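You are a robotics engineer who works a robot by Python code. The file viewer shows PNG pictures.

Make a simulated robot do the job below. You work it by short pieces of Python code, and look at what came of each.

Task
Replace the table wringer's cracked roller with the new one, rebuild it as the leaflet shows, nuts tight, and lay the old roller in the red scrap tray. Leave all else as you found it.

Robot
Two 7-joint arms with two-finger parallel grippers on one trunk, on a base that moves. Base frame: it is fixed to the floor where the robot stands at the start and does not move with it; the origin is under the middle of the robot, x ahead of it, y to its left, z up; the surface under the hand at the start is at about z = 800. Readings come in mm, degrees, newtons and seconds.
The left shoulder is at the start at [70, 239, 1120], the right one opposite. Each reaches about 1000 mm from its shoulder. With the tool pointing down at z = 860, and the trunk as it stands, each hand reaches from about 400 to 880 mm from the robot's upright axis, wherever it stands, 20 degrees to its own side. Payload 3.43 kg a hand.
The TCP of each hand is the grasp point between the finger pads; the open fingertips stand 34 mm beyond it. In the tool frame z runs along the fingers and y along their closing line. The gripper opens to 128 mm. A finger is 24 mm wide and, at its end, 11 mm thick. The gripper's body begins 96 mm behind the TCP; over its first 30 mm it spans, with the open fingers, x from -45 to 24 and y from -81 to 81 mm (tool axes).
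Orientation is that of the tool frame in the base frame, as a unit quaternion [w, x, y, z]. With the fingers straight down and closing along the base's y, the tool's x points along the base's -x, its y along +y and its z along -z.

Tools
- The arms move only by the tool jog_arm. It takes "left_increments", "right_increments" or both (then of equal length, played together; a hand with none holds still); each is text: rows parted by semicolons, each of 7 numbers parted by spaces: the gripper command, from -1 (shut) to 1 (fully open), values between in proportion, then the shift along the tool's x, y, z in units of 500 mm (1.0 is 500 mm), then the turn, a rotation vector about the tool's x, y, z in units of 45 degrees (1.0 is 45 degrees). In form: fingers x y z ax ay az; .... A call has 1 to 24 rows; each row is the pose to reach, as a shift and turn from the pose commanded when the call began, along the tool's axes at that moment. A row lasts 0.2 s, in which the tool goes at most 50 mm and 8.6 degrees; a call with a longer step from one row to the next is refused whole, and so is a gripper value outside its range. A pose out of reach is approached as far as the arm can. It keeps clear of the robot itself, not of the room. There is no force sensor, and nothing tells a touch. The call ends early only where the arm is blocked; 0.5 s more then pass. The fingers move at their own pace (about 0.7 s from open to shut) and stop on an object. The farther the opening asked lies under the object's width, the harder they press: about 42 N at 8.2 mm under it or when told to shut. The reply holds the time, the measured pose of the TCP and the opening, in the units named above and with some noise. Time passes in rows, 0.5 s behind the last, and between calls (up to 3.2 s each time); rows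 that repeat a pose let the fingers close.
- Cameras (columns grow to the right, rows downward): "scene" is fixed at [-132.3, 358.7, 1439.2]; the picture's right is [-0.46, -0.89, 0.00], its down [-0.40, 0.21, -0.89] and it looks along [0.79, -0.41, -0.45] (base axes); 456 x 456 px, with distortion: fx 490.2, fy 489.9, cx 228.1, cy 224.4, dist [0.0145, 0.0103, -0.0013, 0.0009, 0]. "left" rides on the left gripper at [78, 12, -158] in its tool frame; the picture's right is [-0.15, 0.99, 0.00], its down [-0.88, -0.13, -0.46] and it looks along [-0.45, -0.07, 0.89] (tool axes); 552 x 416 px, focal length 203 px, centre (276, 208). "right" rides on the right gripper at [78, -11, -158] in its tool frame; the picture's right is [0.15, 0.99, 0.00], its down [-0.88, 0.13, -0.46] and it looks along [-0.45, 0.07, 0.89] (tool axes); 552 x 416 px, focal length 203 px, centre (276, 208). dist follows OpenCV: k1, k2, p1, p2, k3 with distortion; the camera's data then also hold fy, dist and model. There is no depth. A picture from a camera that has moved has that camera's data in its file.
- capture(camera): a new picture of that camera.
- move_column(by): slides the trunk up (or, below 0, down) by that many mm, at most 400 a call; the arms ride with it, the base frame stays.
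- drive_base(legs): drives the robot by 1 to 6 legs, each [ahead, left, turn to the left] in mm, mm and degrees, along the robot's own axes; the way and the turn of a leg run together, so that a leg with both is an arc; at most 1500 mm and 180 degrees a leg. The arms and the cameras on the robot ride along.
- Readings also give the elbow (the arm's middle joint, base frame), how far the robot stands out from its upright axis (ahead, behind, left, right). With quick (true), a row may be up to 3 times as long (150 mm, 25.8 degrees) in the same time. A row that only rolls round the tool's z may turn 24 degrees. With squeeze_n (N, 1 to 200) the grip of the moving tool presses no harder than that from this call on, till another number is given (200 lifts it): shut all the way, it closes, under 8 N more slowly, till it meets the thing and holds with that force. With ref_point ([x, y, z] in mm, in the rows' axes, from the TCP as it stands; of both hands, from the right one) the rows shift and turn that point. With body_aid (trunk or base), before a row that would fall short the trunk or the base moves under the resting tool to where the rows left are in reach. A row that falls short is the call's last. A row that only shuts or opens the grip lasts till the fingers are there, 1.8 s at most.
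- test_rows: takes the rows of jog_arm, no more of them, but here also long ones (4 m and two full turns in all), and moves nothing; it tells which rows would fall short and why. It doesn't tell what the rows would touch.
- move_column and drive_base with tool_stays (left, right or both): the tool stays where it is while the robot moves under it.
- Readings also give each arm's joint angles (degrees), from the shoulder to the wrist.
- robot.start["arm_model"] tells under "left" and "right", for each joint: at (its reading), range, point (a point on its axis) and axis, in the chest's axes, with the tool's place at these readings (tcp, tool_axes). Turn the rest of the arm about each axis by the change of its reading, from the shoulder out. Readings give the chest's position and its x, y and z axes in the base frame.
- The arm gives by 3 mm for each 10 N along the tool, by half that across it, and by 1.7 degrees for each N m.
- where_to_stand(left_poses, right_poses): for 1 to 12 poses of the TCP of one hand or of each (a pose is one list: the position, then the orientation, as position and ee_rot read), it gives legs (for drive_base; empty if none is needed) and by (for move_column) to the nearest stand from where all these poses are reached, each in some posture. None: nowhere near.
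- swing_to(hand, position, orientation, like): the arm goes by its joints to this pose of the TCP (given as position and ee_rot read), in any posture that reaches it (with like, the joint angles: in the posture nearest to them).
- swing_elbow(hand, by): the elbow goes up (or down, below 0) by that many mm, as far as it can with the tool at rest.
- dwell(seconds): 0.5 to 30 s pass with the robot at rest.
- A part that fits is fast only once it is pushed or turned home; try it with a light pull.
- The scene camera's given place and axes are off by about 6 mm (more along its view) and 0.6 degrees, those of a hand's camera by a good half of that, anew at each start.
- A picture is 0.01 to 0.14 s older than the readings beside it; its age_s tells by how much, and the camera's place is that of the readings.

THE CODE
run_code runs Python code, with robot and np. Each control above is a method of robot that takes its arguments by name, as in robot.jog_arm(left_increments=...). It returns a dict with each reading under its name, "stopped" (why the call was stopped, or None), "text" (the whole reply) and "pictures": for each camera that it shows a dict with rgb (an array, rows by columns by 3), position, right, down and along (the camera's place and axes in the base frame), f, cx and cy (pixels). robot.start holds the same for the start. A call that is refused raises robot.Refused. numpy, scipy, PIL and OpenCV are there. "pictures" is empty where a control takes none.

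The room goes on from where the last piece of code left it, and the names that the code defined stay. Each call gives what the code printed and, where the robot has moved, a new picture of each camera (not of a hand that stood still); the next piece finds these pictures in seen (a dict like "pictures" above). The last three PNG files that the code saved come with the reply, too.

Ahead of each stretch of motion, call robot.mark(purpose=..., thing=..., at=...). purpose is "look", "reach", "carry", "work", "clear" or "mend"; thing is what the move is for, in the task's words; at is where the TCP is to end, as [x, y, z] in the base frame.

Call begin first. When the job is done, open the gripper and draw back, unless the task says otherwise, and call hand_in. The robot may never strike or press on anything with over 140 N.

Request:
begin()

```text
The code runs in /workdir/runs/start0.
clock: 0.0
left_position: [585.1, 286.4, 1147.8]
left_ee_rot: [0.0, -0.001, 1.0, -0.001]
left_grip_width: 128.1
left_joint angles: [108.8, 43.8, -76.2, 93.2, -73.7, 115.2, -125.1]
left_elbow: [382.7, 512.5, 1232.6]
right_position: [501.6, -145.6, 1118.6]
right_ee_rot: [-0.001, 0.0, 1.0, -0.001]
right_grip_width: 127.7
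right_joint angles: [100.7, 32.0, -64.6, 110.2, -69.2, 115.1, -95.1]
right_elbow: [439.7, -441.4, 1205.0]
trunk travel left (down, up): [-600.0, 340.0]
robot x, y, heading: [-0.1, -1.7, -0.1]
stands out: [642.0, 299.0, 594.0, 521.0]
chest position: [5.1, -0.6, 1118.9]
chest axes: [[1.0, 0.0, -0.0042], [0.0, 1.0, -0.0005], [0.0042, 0.0005, 1.0]]
at 0 s; pictures: scene, right, left
```

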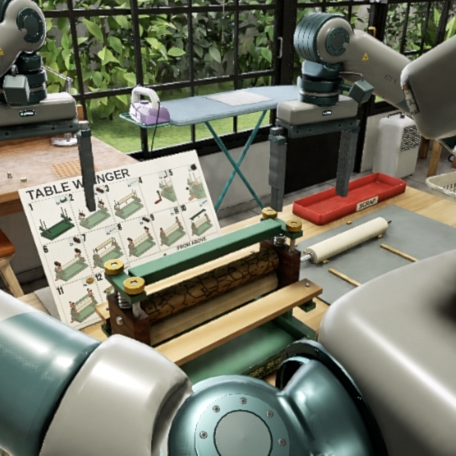

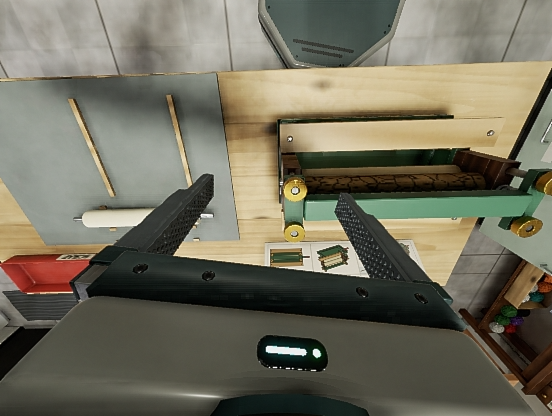

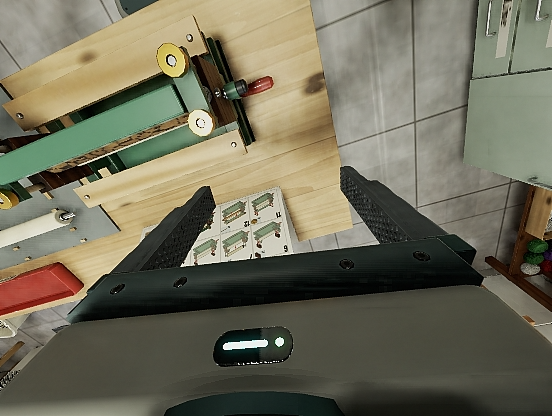

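```python
from PIL import Image
import cv2, os
print(robot.start.keys())
for k,v in robot.start.items():
    if k not in('pictures',): print(k, v)
P=robot.start['pictures']
for k,v in P.items():
    print(k,{a:b for a,b in v.items() if a!='rgb'})
def save(im,name,s=2,box=None):
    I=Image.fromarray(im)
    if box: I=I.crop(box)
    I=I.resize((int(I.width*s),int(I.height*s)),Image.LANCZOS); I.save(name)
save(P['scene']['rgb'],'a.png',2.5)
save(P['scene']['rgb'],'b.png',5,(10,140,240,340))
save(P['right']['rgb'],'c.png',2.5)
print(os.getcwd())
```

```text
dict_keys(['stopped', 'text', 'clock', 'left_position', 'left_ee_rot', 'left_grip_width', 'left_joint angles', 'left_elbow', 'right_position', 'right_ee_rot', 'right_grip_width', 'right_joint angles', 'right_elbow', 'trunk travel left (down, up)', 'robot x, y, heading', 'stands out', 'chest position', 'chest axes', 'pictures', 'arm_model'])
stopped None
text clock: 0.0
left_position: [585.1, 286.4, 1147.8]
left_ee_rot: [0.0, -0.001, 1.0, -0.001]
left_grip_width: 128.1
left_joint angles: [108.8, 43.8, -76.2, 93.2, -73.7, 115.2, -125.1]
left_elbow: [382.7, 512.5, 1232.6]
right_position: [501.6, -145.6, 1118.6]
right_ee_rot: [-0.001, 0.0, 1.0, -0.001]
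right_grip_width: 127.7
right_joint angles: [100.7, 32.0, -64.6, 110.2, -69.2, 115.1, -95.1]
right_elbow: [439.7, -441.4, 1205.0]
trunk travel left (down, up): [-600.0, 340.0]
robot x, y, heading: [-0.1, -1.7, -0.1]
stands out: [642.0, 299.0, 594.0, 521.0]
chest position: [5.1, -0.6, 1118.9]
chest axes: [[1.0, 0.0, -0.0042], [0.0, 1.0, -0.0005], [0.0042, 0.0005, 1.0]]
clock 0.0
left_position [585.1, 286.4, 1147.8]
left_ee_rot [0.0, -0.001, 1.0, -0.001]
left_grip_width 128.1
left_joint angles [108.8, 43.8, -76.2, 93.2, -73.7, 115.2, -125.1]
left_elbow [382.7, 512.5, 1232.6]
right_position [501.6, -145.6, 1118.6]
right_ee_rot [-0.001, 0.0, 1.0, -0.001]
right_grip_width 127.7
right_joint angles [100.7, 32.0, -64.6, 110.2, -69.2, 115.1, -95.1]
right_elbow [439.7, -441.4, 1205.0]
trunk travel left (down, up) [-600.0, 340.0]
robot x, y, heading [-0.1, -1.7, -0.1]
stands out [642.0, 299.0, 594.0, 521.0]
chest position [5.1, -0.6, 1118.9]
chest axes [[1.0, 0.0, -0.0042], [0.0, 1.0, -0.0005], [0.0042, 0.0005, 1.0]]
arm_model {'left': {'at': [108.76, 43.75, -76.22, 93.22, -73.67, 115.22, -125.12], 'range': [[-66.0, 170.0], [-23.0, 147.0], [-147.0, 147.0], [2.0, 144.0], [-164.0, 164.0], [-115.0, 115.0], [-172.0, 172.0]], 'point': [[65.3, 162.8, 0.7], [65.3, 238.9, 0.8], [153.0, 327.8, 31.0], [376.0, 512.2, 116.1], [455.1, 453.8, 170.9], [573.7, 284.6, 269.3], [574.1, 284.6, 214.3]], 'axis': [[0.0, -1.0, -0.0005], [-0.3256, -0.0004, 0.9455], [-0.6829, -0.6915, -0.2355], [0.472, -0.1717, -0.8647], [-0.5182, 0.7395, -0.4297], [0.8171, 0.5764, 0.0064], [-0.0075, -0.0004, 1.0]], 'slides': [False, False, False, False, False, False, False], 'tcp': [575.5, 284.7, 33.3], 'tool_axes': [[-1.0, -0.0013, -0.0075], [-0.0013, 1.0, 0.0004], [0.0075, 0.0004, -1.0]]}, 'right': {'at': [100.68, 32.03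, -64.58, 110.24, -69.23, 115.12, -95.06], 'range': [[-66.0, 170.0], [-23.0, 147.0], [-147.0, 147.0], [2.0, 144.0], [-164.0, 164.0], [-115.0, 115.0], [-172.0, 172.0]], 'point': [[65.3, -163.8, 0.6], [65.3, -240.0, 0.5], [172.2, -308.1, 21.1], [434.6, -442.2, 85.9], [472.7, -352.7, 142.5], [490.4, -146.3, 239.8], [490.8, -146.3, 184.8]], 'axis': [[0.0, -1.0, -0.0005], [0.1894, 0.0005, -0.9819], [0.8324, -0.5304, 0.1603], [-0.3946, -0.3643, 0.8435], [0.0769, 0.9017, 0.4254], [-0.9961, 0.0884, -0.0073], [0.0074, 0.0004, -1.0]], 'slides': [False, False, False, False, False, False, False], 'tcp': [492.1, -146.2, 3.8], 'tool_axes': [[-1.0, 0.0002, -0.0074], [0.0002, 1.0, 0.0004], [0.0074, 0.0004, -1.0]]}}
scene {'position': array([-132.3,  358.7, 1439.2]), 'right': array([-0.4624, -0.8866,  0.    ]), 'down': array([-0.4013,  0.2093, -0.8917]), 'along': array([ 0.7906, -0.4124, -0.4526]), 'f': 490.2, 'cx': 228.1, 'cy': 224.4, 'fy': 489.9, 'dist': array([ 0.0145,  0.0103, -0.0013,  0.0009,  0.    ]), 'model': 'radial', 'age_s': 0.106}
right {'position': array([ 425.4, -157.5, 1277.9]), 'right': array([-1.454e-01,  9.894e-01, -5.000e-04]), 'down': array([0.8816, 0.1298, 0.4539]), 'along': array([ 0.4491,  0.0656, -0.8911]), 'f': 202.9, 'cx': 276.0, 'cy': 208.0, 'age_s': 0.036}
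left {'position': array([ 506.9,  299. , 1307.5]), 'right': array([0.1459, 0.9893, 0.    ]), 'down': array([ 0.8816, -0.13  ,  0.4537]), 'along': array([ 0.4489, -0.0663, -0.8911]), 'f': 202.9, 'cx': 276.0, 'cy': 208.0, 'age_s': 0.038}
/workdir/runs/start0
at 0 s; pictures: a.png, b.png, c.png
```

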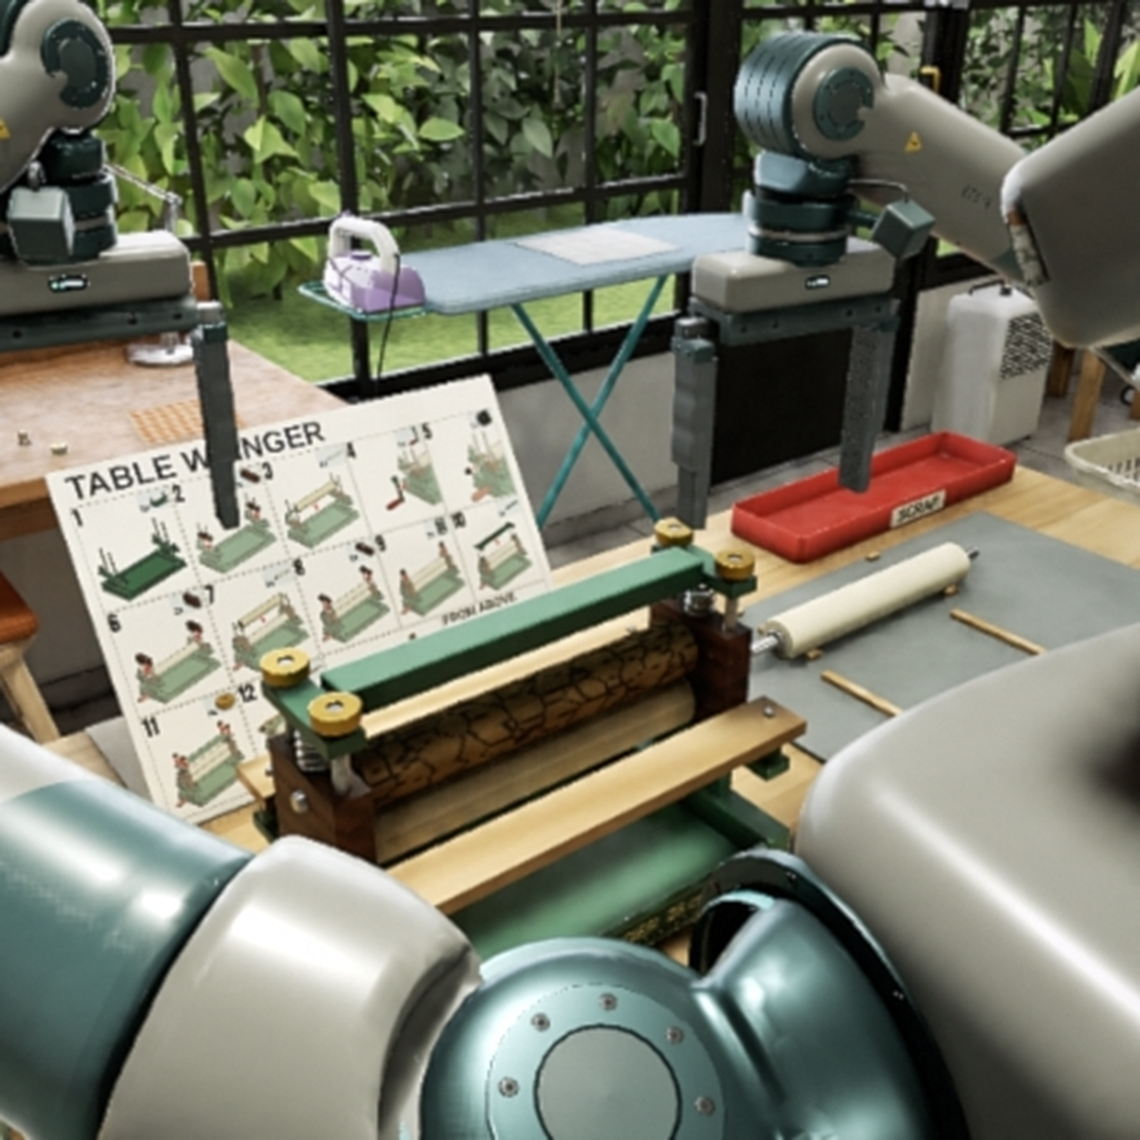

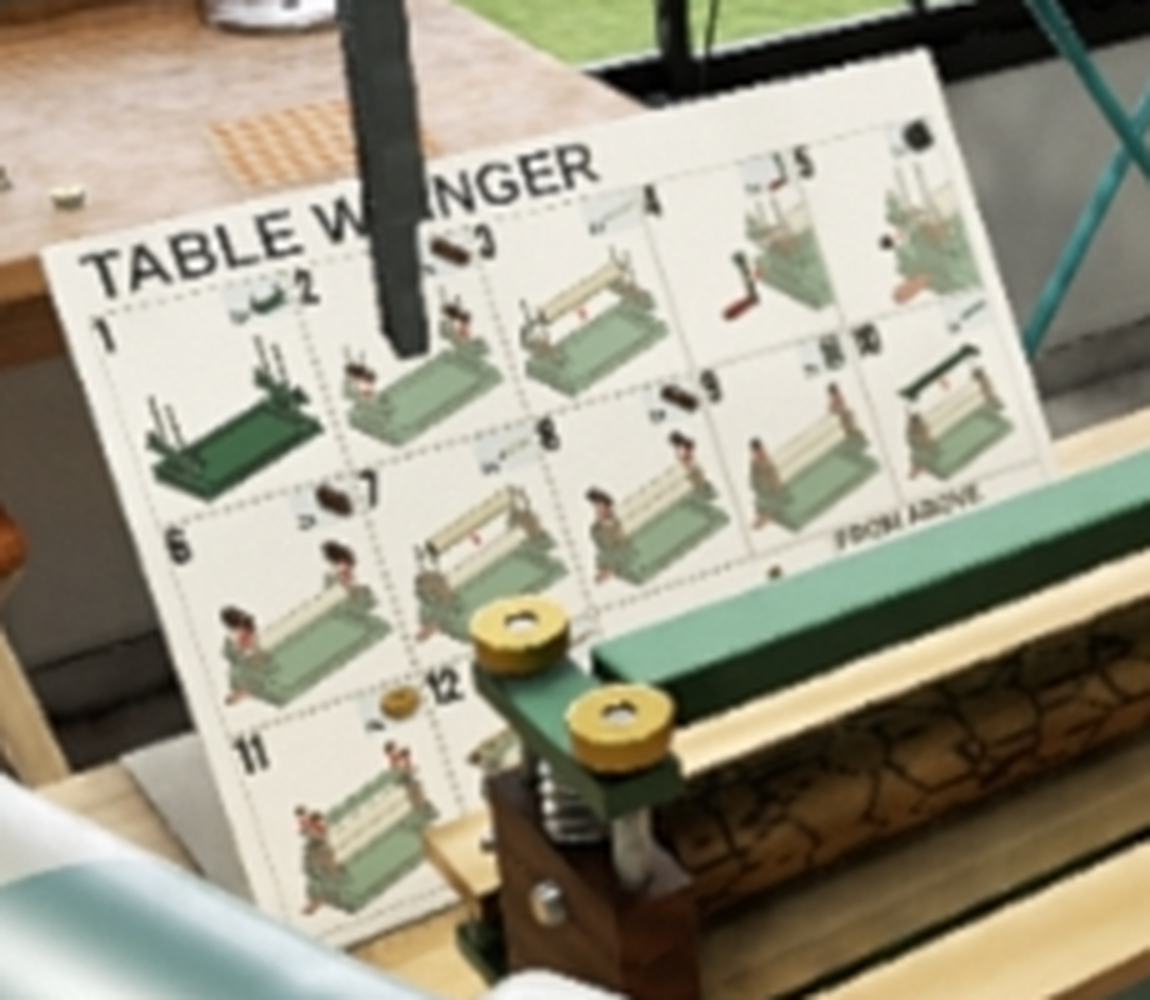

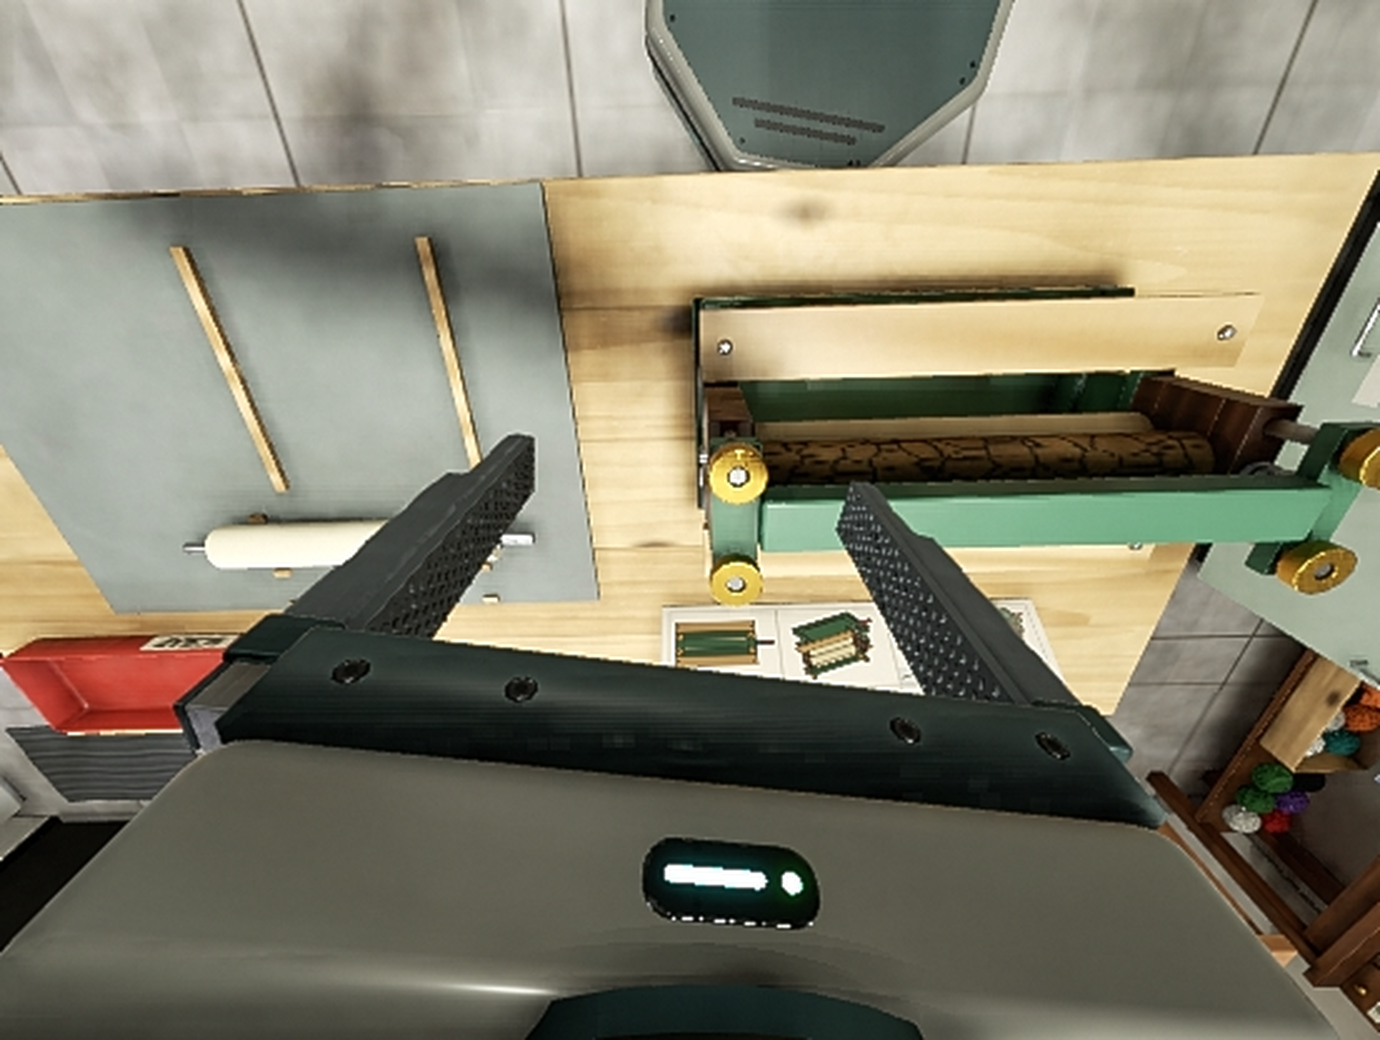

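```python
def avg(cam,n=6):
    ims=[];
    for i in range(n):
        r=robot.capture(camera=cam); p=r['pictures'][cam]; ims.append(p['rgb'].astype(np.float32))
    q=dict(p); q['rgb']=np.clip(np.mean(ims,0),0,255).astype(np.uint8); return q
S0=avg('scene');L0=avg('left');R0=avg('right')
save(L0['rgb'],'a.png',4,(0,0,330,300))
save(S0['rgb'],'b.png',5,(90,190,340,390))
save(R0['rgb'],'c.png',4.5,(260,90,552,290))
print(S0['position'],L0['position'],R0['position'])
```

```text
[-132.3  358.7 1439.2] [ 506.9  299.  1307.5] [ 425.4 -157.5 1277.9]
at 0 s; pictures: a.png, b.png, c.png
```

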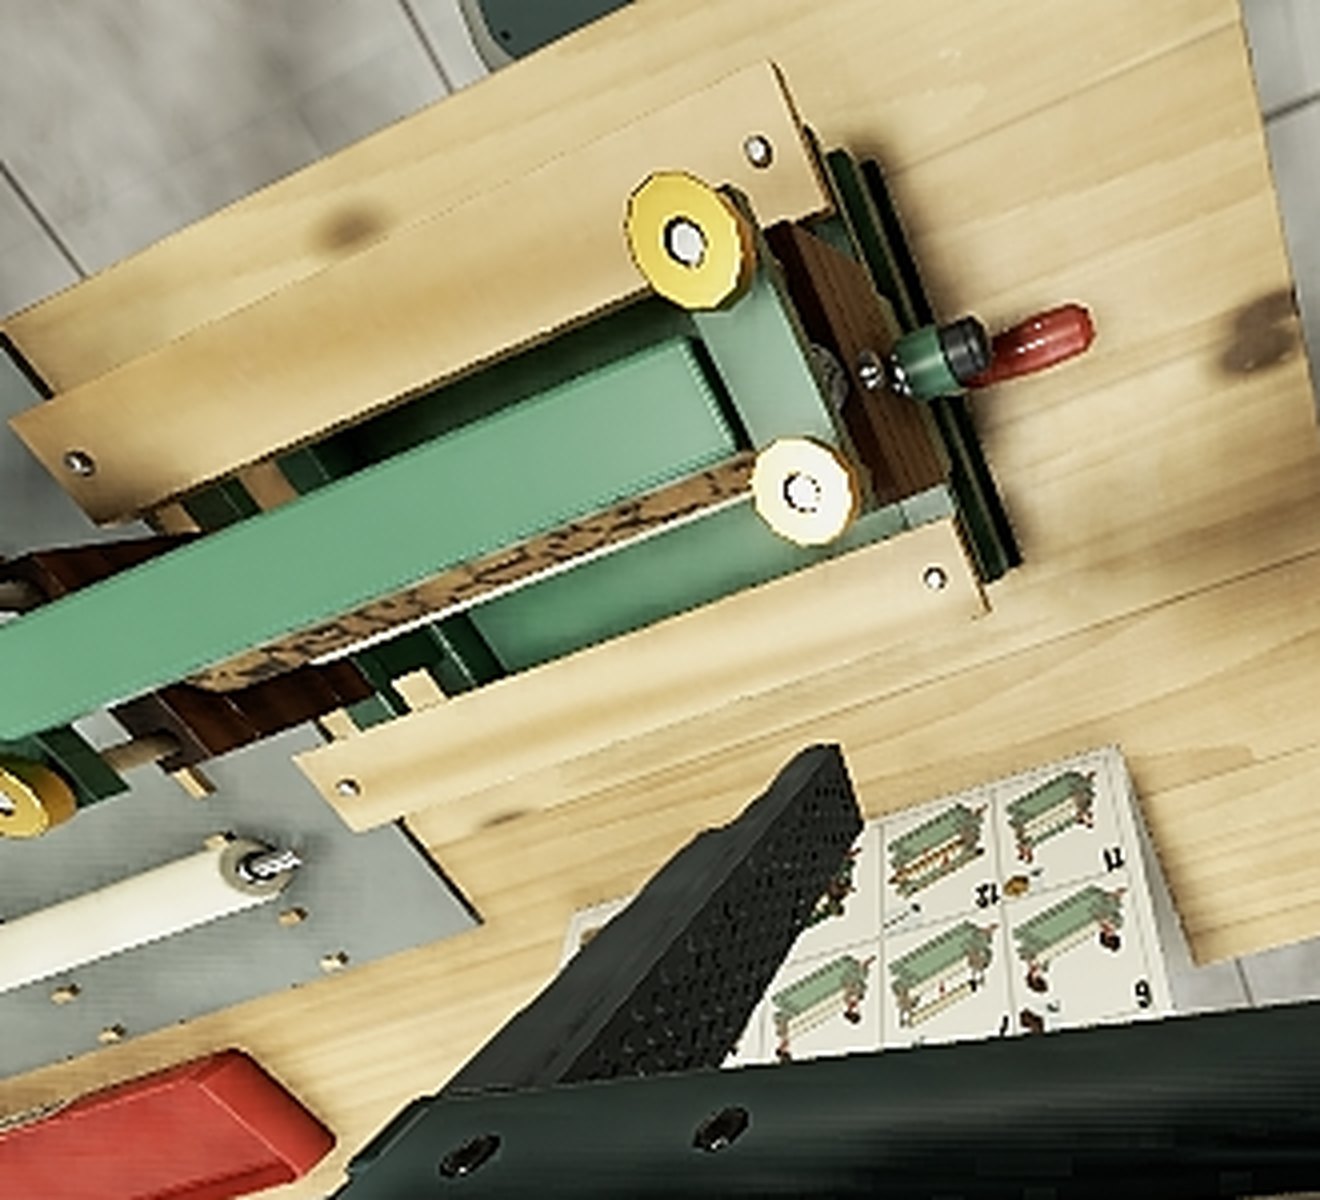

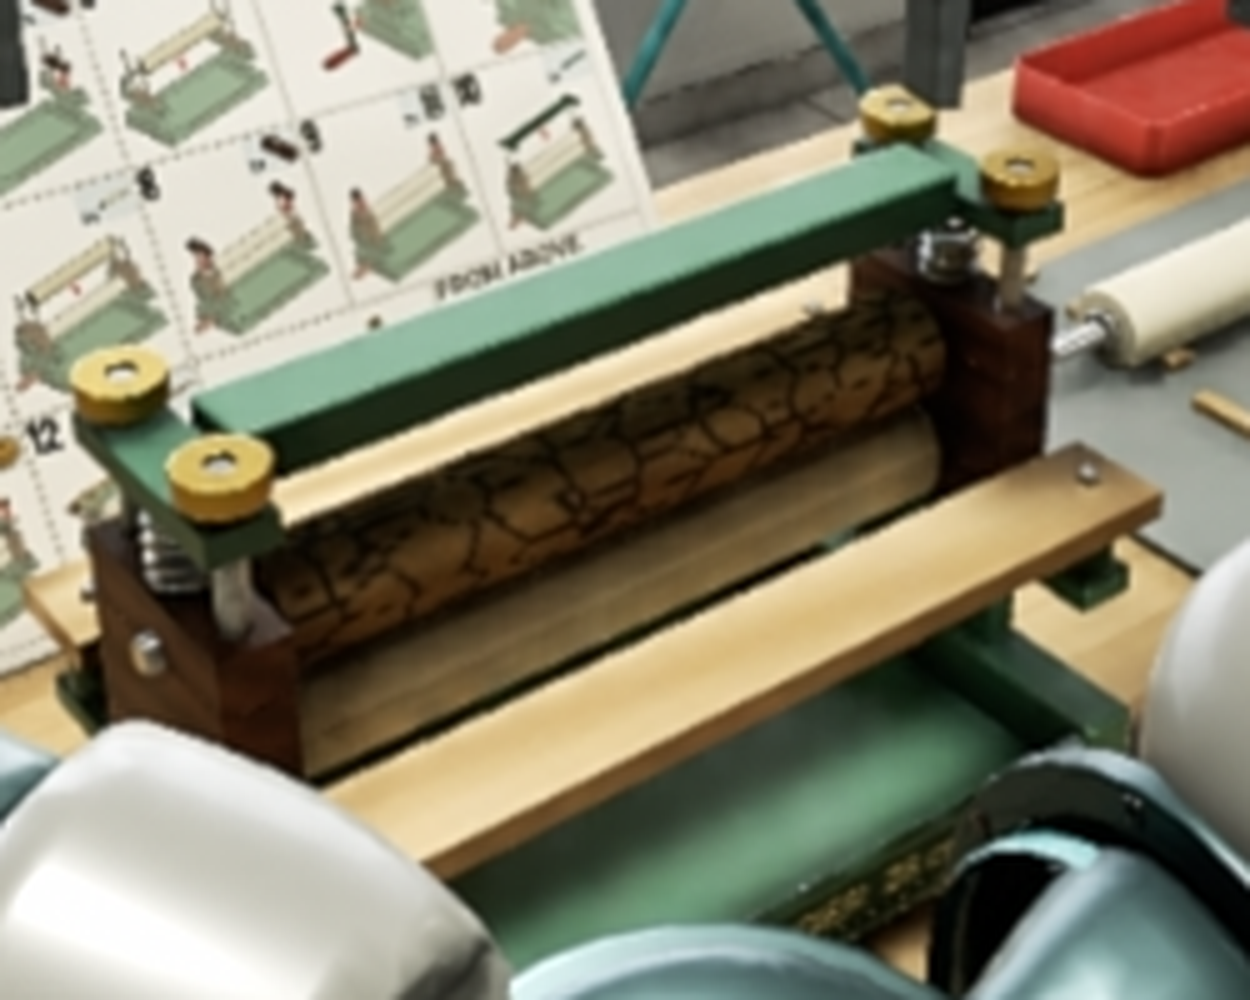

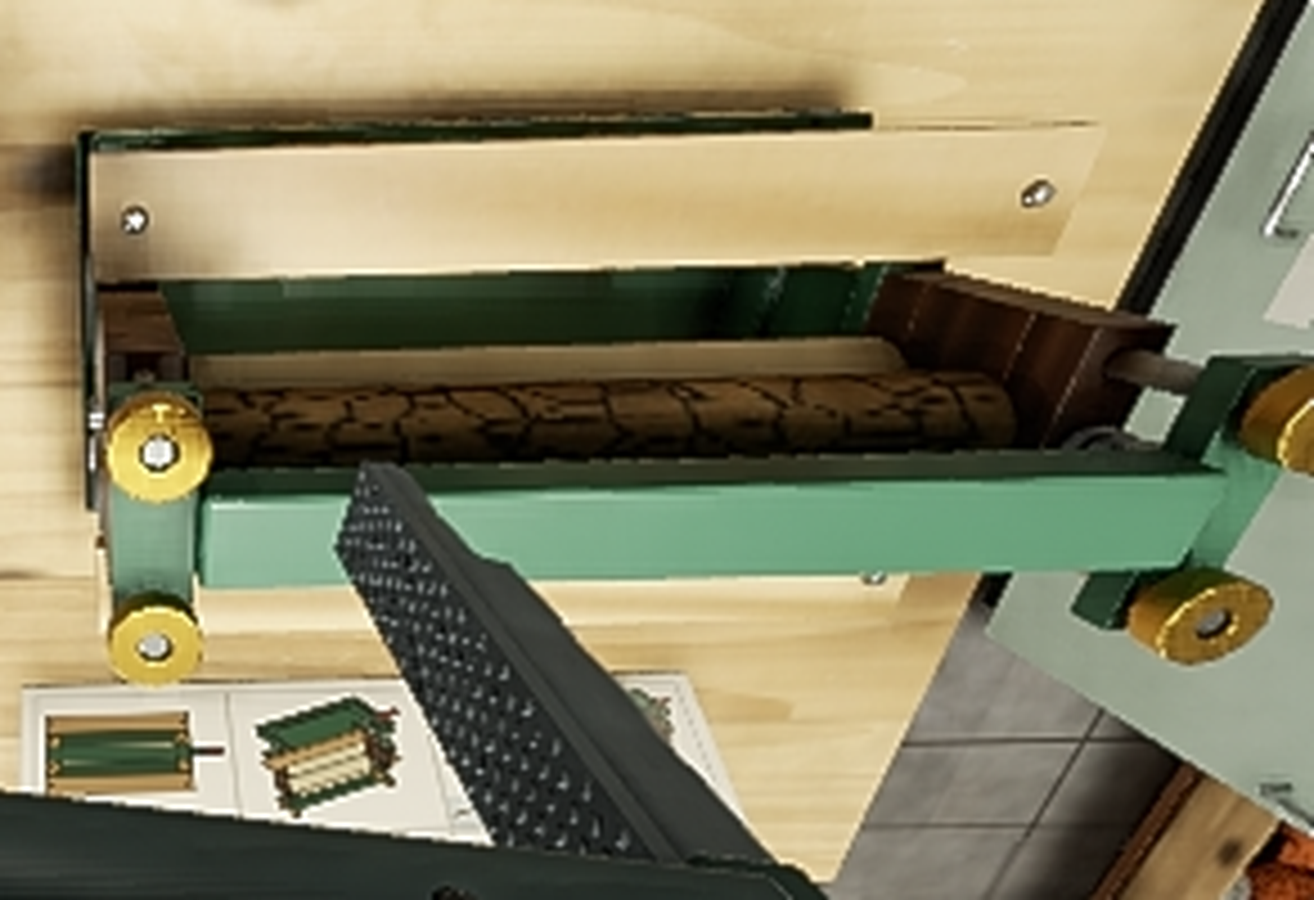

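```python
from scipy.spatial.transform import Rotation as Rot
from scipy.optimize import least_squares
np.set_printoptions(precision=1,suppress=True)
def ray(p,u,v):
    x=(u-p['cx'])/p['f']; y=(v-p['cy'])/p.get('fy',p['f'])
    if 'dist' in p:
        o=cv2.undistortPoints(np.array([[[x,y]]],float),np.eye(3),np.array(p['dist']))[0,0]; x,y=o
    d=p['along']+x*p['right']+y*p['down']; return np.array(p['position'],float),d/np.linalg.norm(d)
def proj(p,X):
    X=np.atleast_2d(np.array(X,float))-p['position']
    c=np.stack([X@p['right'],X@p['down'],X@p['along']],1)
    x=c[:,0]/c[:,2];y=c[:,1]/c[:,2]
    if 'dist' in p:
        k1,k2,p1,p2,k3=p['dist'];r2=x*x+y*y;f=1+k1*r2+k2*r2*r2
        x,y=x*f+2*p1*x*y+p2*(r2+2*x*x),y*f+p1*(r2+2*y*y)+2*p2*x*y
    o=np.stack([x*p['f']+p['cx'],y*p.get('fy',p['f'])+p['cy']],1)
    return o if len(o)>1 else o[0]
def tri(*obs):
    def f(X): return np.concatenate([proj(p,X)-np.array([u,v]) for p,u,v in obs])
    A=np.zeros((3,3));b=np.zeros(3)
    for p,u,v in obs:
        o,d=ray(p,u,v);M=np.eye(3)-np.outer(d,d);A+=M;b+=M@o
    s=least_squares(f,np.linalg.solve(A,b)); return s.x,s.fun
def onz(p,u,v,z):
    o,d=ray(p,u,v);return o+d*(z-o[2])/d[2]
print('LF',tri((S0,114,265),(R0,529.8,228),(L0,200.5,123)))
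print('LN',tri((S0,134,282.6),(L0,171.25,60.25)))
print('RF',tri((S0,269.4,210.6),(R0,294.2,233.6),(L0,.75,200.7)))
print('RN',tri((S0,294,222.6),(R0,295.1,190.4)))
print('pinRN',tri((S0,90+1087/5,190+470/5),(R0,260+134/4.5,90+219/4.5),(L0,79/4,463/4)))
print('pinLN',tri((R0,260+1037/4.5,90+193/4.5),(L0,758/4,149/4)))
print('pinLF',tri((R0,260+875/4.5,90+576/4.5),(L0,934/4,578/4)))
for n,u,v in [('matNL',542,183),('matFL',599,598),('matFR',113,612),('rail1n',422,238),('rail2n',178,247),('rail2f',282,490),('tabFL',1113,714),('tabN',1380,153),('leafBR',663,606),('leafBL',1032,600)]:
    print(n,onz(R0,u/2.5,v/2.5,800))
save(R0['rgb'],'a.png',5,(0,60,260,310))
save(S0['rgb'],'b.png',6,(270,160,456,310))
save(L0['rgb'],'c.png',8,(0,170,150,320))
```

```text
LF (array([ 518.2,  208.4, 1041.8]), array([ 5.5, -0.6,  2.5, -3.7,  3.5,  4.1]))
LN (array([ 450.1,  200.8, 1050.2]), array([ 3.8, -2.3,  3. , -0.9]))
RF (array([ 574.2, -107.4, 1045.5]), array([ 4.4, -2. ,  2.4, -2. ,  1.4,  2.6]))
RN (array([ 519.3, -118.6, 1036.5]), array([0.9, 0.5, 0.4, 0.6]))
pinRN (array([ 465.8, -125.2,  937.8]), array([ 3.9, -1.9,  2.7, -2.6,  1.6,  3.2]))
pinLN (array([408. , 186. , 934.1]), array([ 2. , -5. , -0.1,  4.9]))
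pinLF (array([563.2, 213.5, 934.2]), array([ 1. , -3. , -0.1,  2.9]))
matNL [ 387.7 -281.5  800. ]
matFL [ 780.8 -211.   800. ]
matFR [ 883.3 -770.3  800. ]
rail1n [ 440.4 -378.8  800. ]
rail2n [ 476.5 -579.8  800. ]
rail2f [ 693.1 -541.8  800. ]
tabFL [868.1 468.4 800. ]
tabN [274.  358.5 800. ]
leafBR [ 781.3 -137.   800. ]
leafBL [711.1 281.5 800. ]
at 0 s; pictures: a.png, b.png, c.png
```

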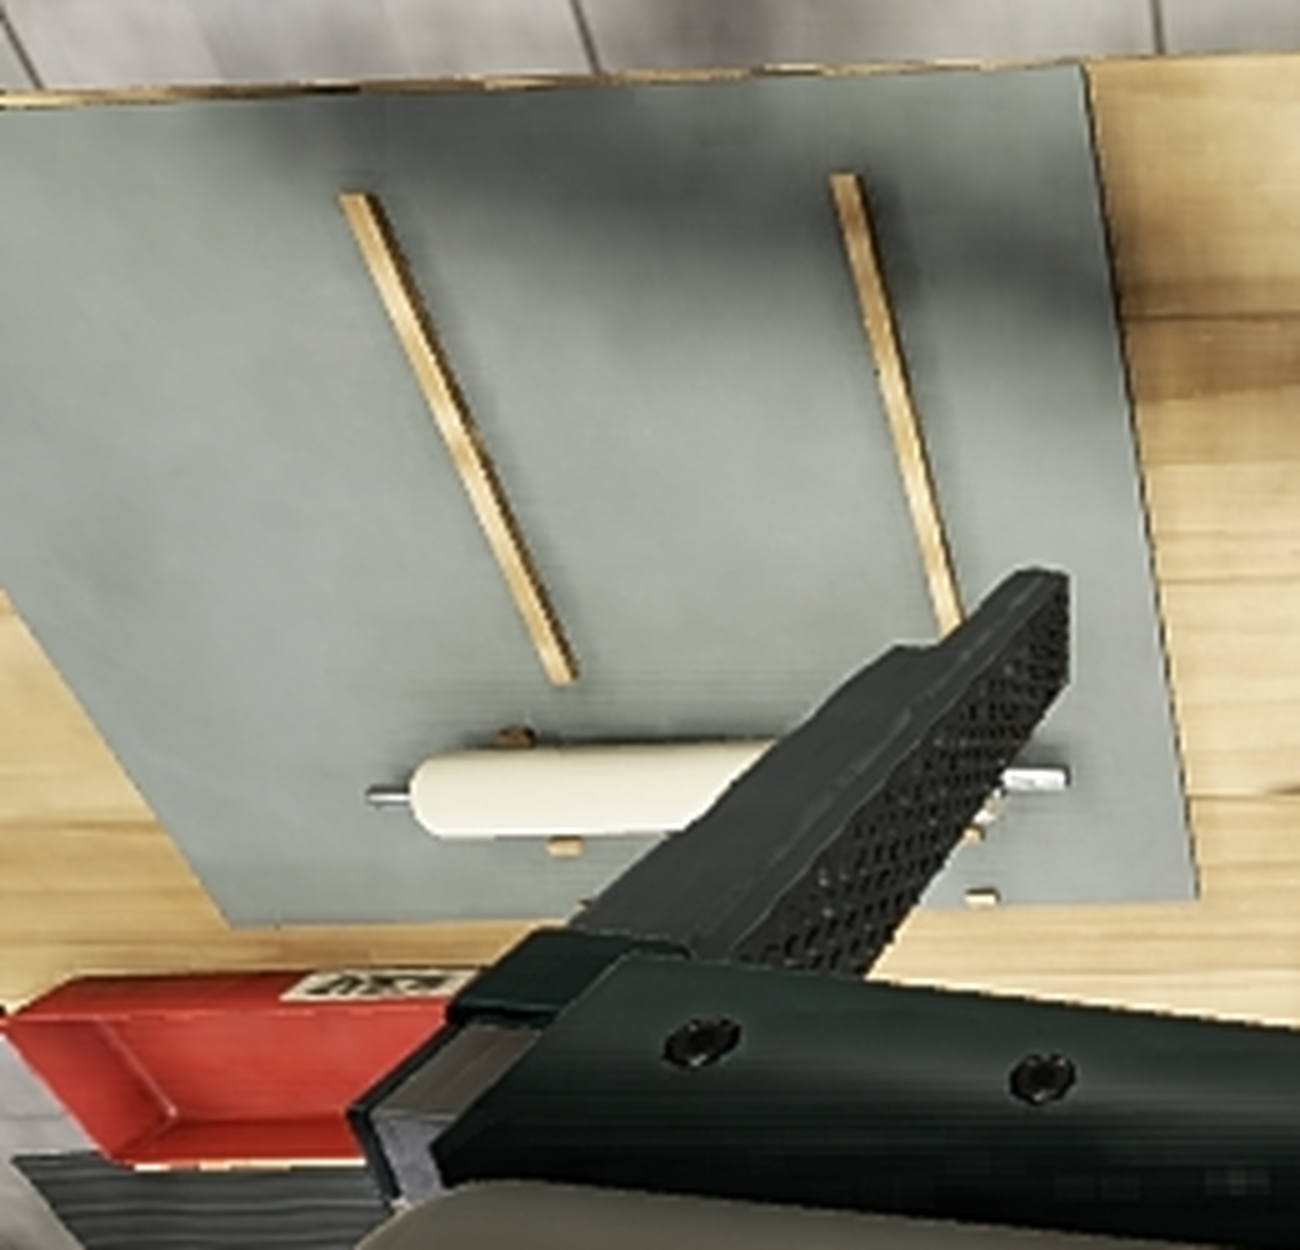

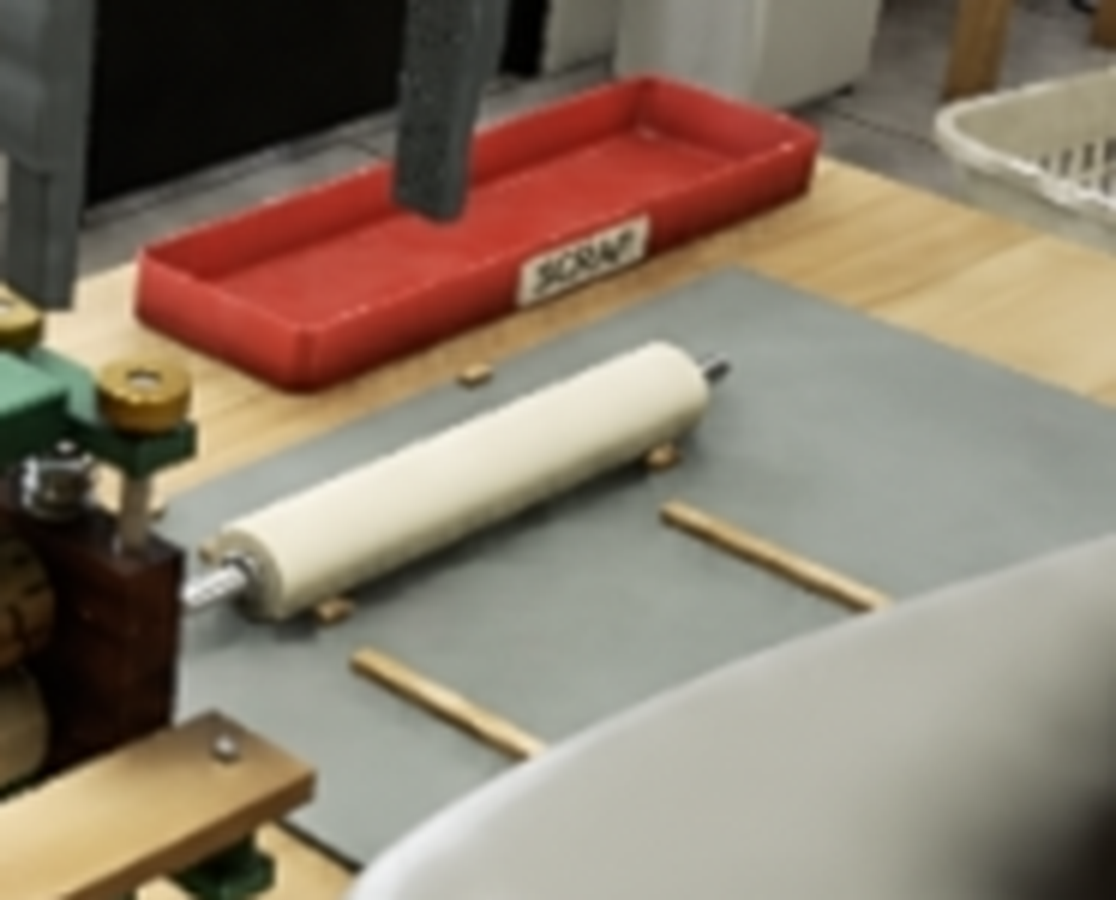

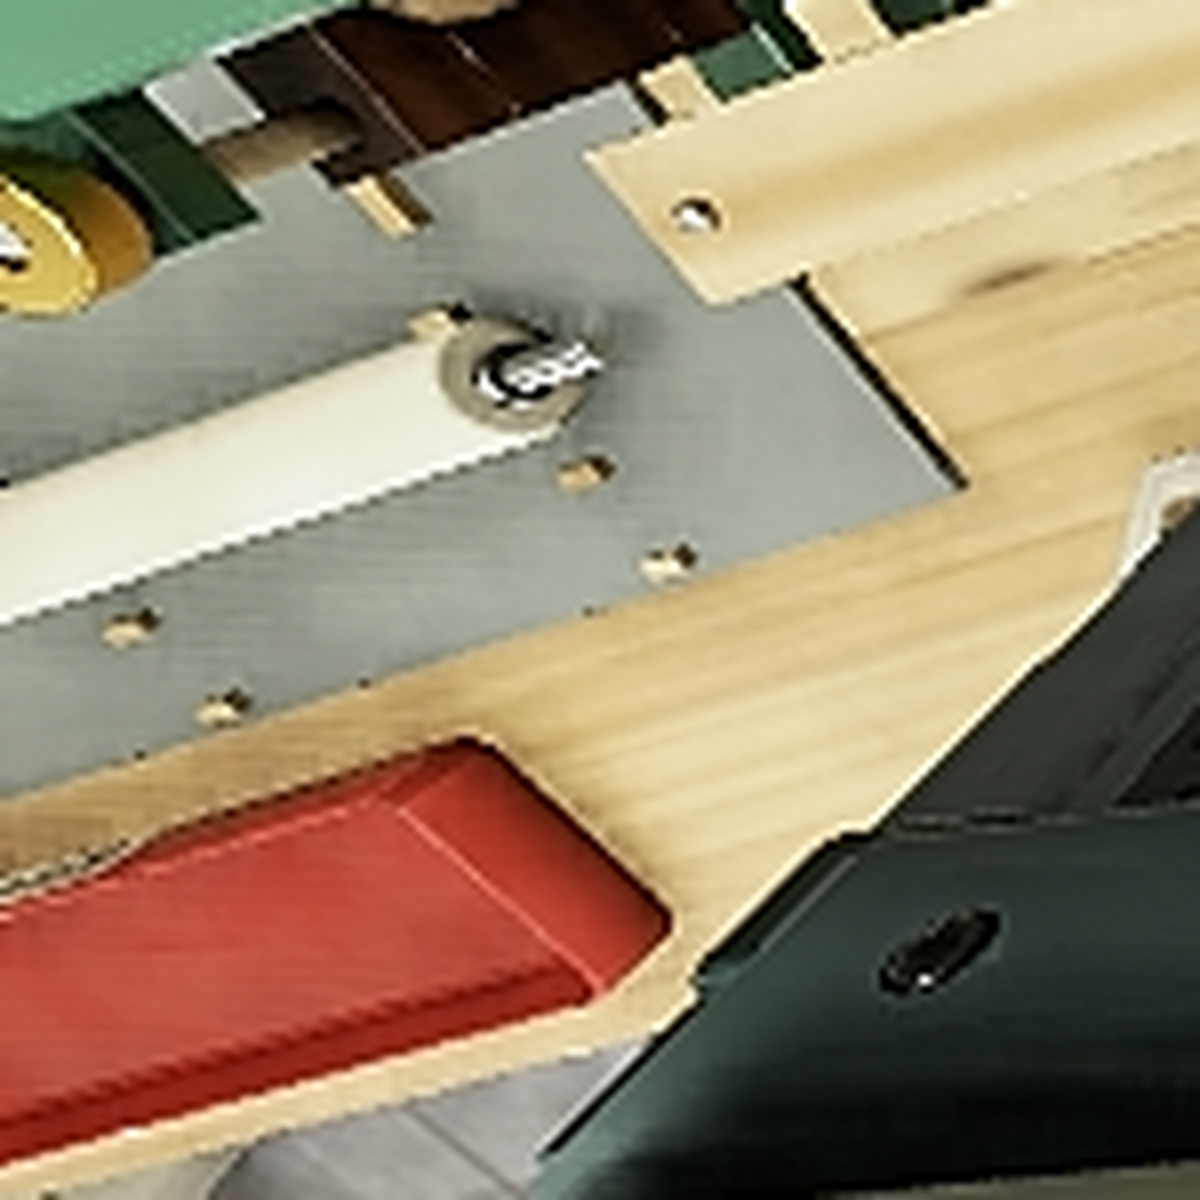

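```python
def ortho(p,O,ex,ey,w,h,s):
    # O: top-left 3D point, ex,ey unit vectors, w,h mm, s px/mm
    xs,ys=np.meshgrid((np.arange(int(w*s))+.5)/s,(np.arange(int(h*s))+.5)/s)
    X=np.array(O)+xs[...,None]*np.array(ex)+ys[...,None]*np.array(ey)
    uv=proj(p,X.reshape(-1,3)).reshape(xs.shape+(2,)).astype(np.float32)-.5
    bad=((X-p['position'])@p['along'])<1
    uv[bad]=-100
    return cv2.remap(p['rgb'],uv[...,0],uv[...,1],cv2.INTER_CUBIC)
def top(p,z,x0,x1,y0,y1,s,grid=100):
    im=ortho(p,[x1,y1,z],[0,-1,0],[-1,0,0],y1-y0,x1-x0,s).copy()
    if grid:
        for x in np.arange(np.ceil(x0/grid)*grid,x1,grid):
            r=int((x1-x)*s); cv2.line(im,(0,r),(im.shape[1],r),(0,0,255),1); cv2.putText(im,str(int(x)),(2,r-2),0,.45,(0,0,255),1)
        for y in np.arange(np.ceil(y0/grid)*grid,y1,grid):
            c=int((y1-y)*s); cv2.line(im,(c,0),(c,im.shape[0]),(0,0,255),1); cv2.putText(im,str(int(y)),(c+2,12),0,.45,(0,0,255),1)
    return im
Image.fromarray(np.vstack([top(R0,800,250,1050,-900,550,.9),top(L0,800,250,1050,-900,550,.9)])).save('a.png')
src=np.float32([[10+42/5,140+250/5],[10+926/5,140+48/5],[10+1058/5,140+478/5],[10+305/5,140+955/5]])
print('matFR',tri((S0,270+735/6,160+267/6),(R0,230/5,60+925/5)))
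print('matFL',tri((L0,965/8,170+487/8),(R0,1198/5,60+898/5)))
print('rail2f',tri((S0,270+668/6,160+508/6),(R0,565/5,60+684/5)))
src=np.float32([[18.4,190],[195.2,149.6],[232,269],[71,331]])
H=cv2.getPerspectiveTransform(src,np.float32([[0,0],[1400,0],[1400,1000],[0,1000]]))
Image.fromarray(cv2.warpPerspective(S0['rgb'],H,(1400,1000),flags=cv2.INTER_LANCZOS4)).save('b.png')
```

```text
matFR (array([ 915.7, -803.4,  770.1]), array([ 2.2, -0.6,  1.4,  0.9]))
matFL (array([ 775.8, -209.8,  801.1]), array([-0.1,  1.7,  0.5, -1.6]))
rail2f (array([ 703.6, -549. ,  788.8]), array([ 1.3, -0.2,  0.9,  0.7]))
at 0 s; pictures: a.png, b.png
```

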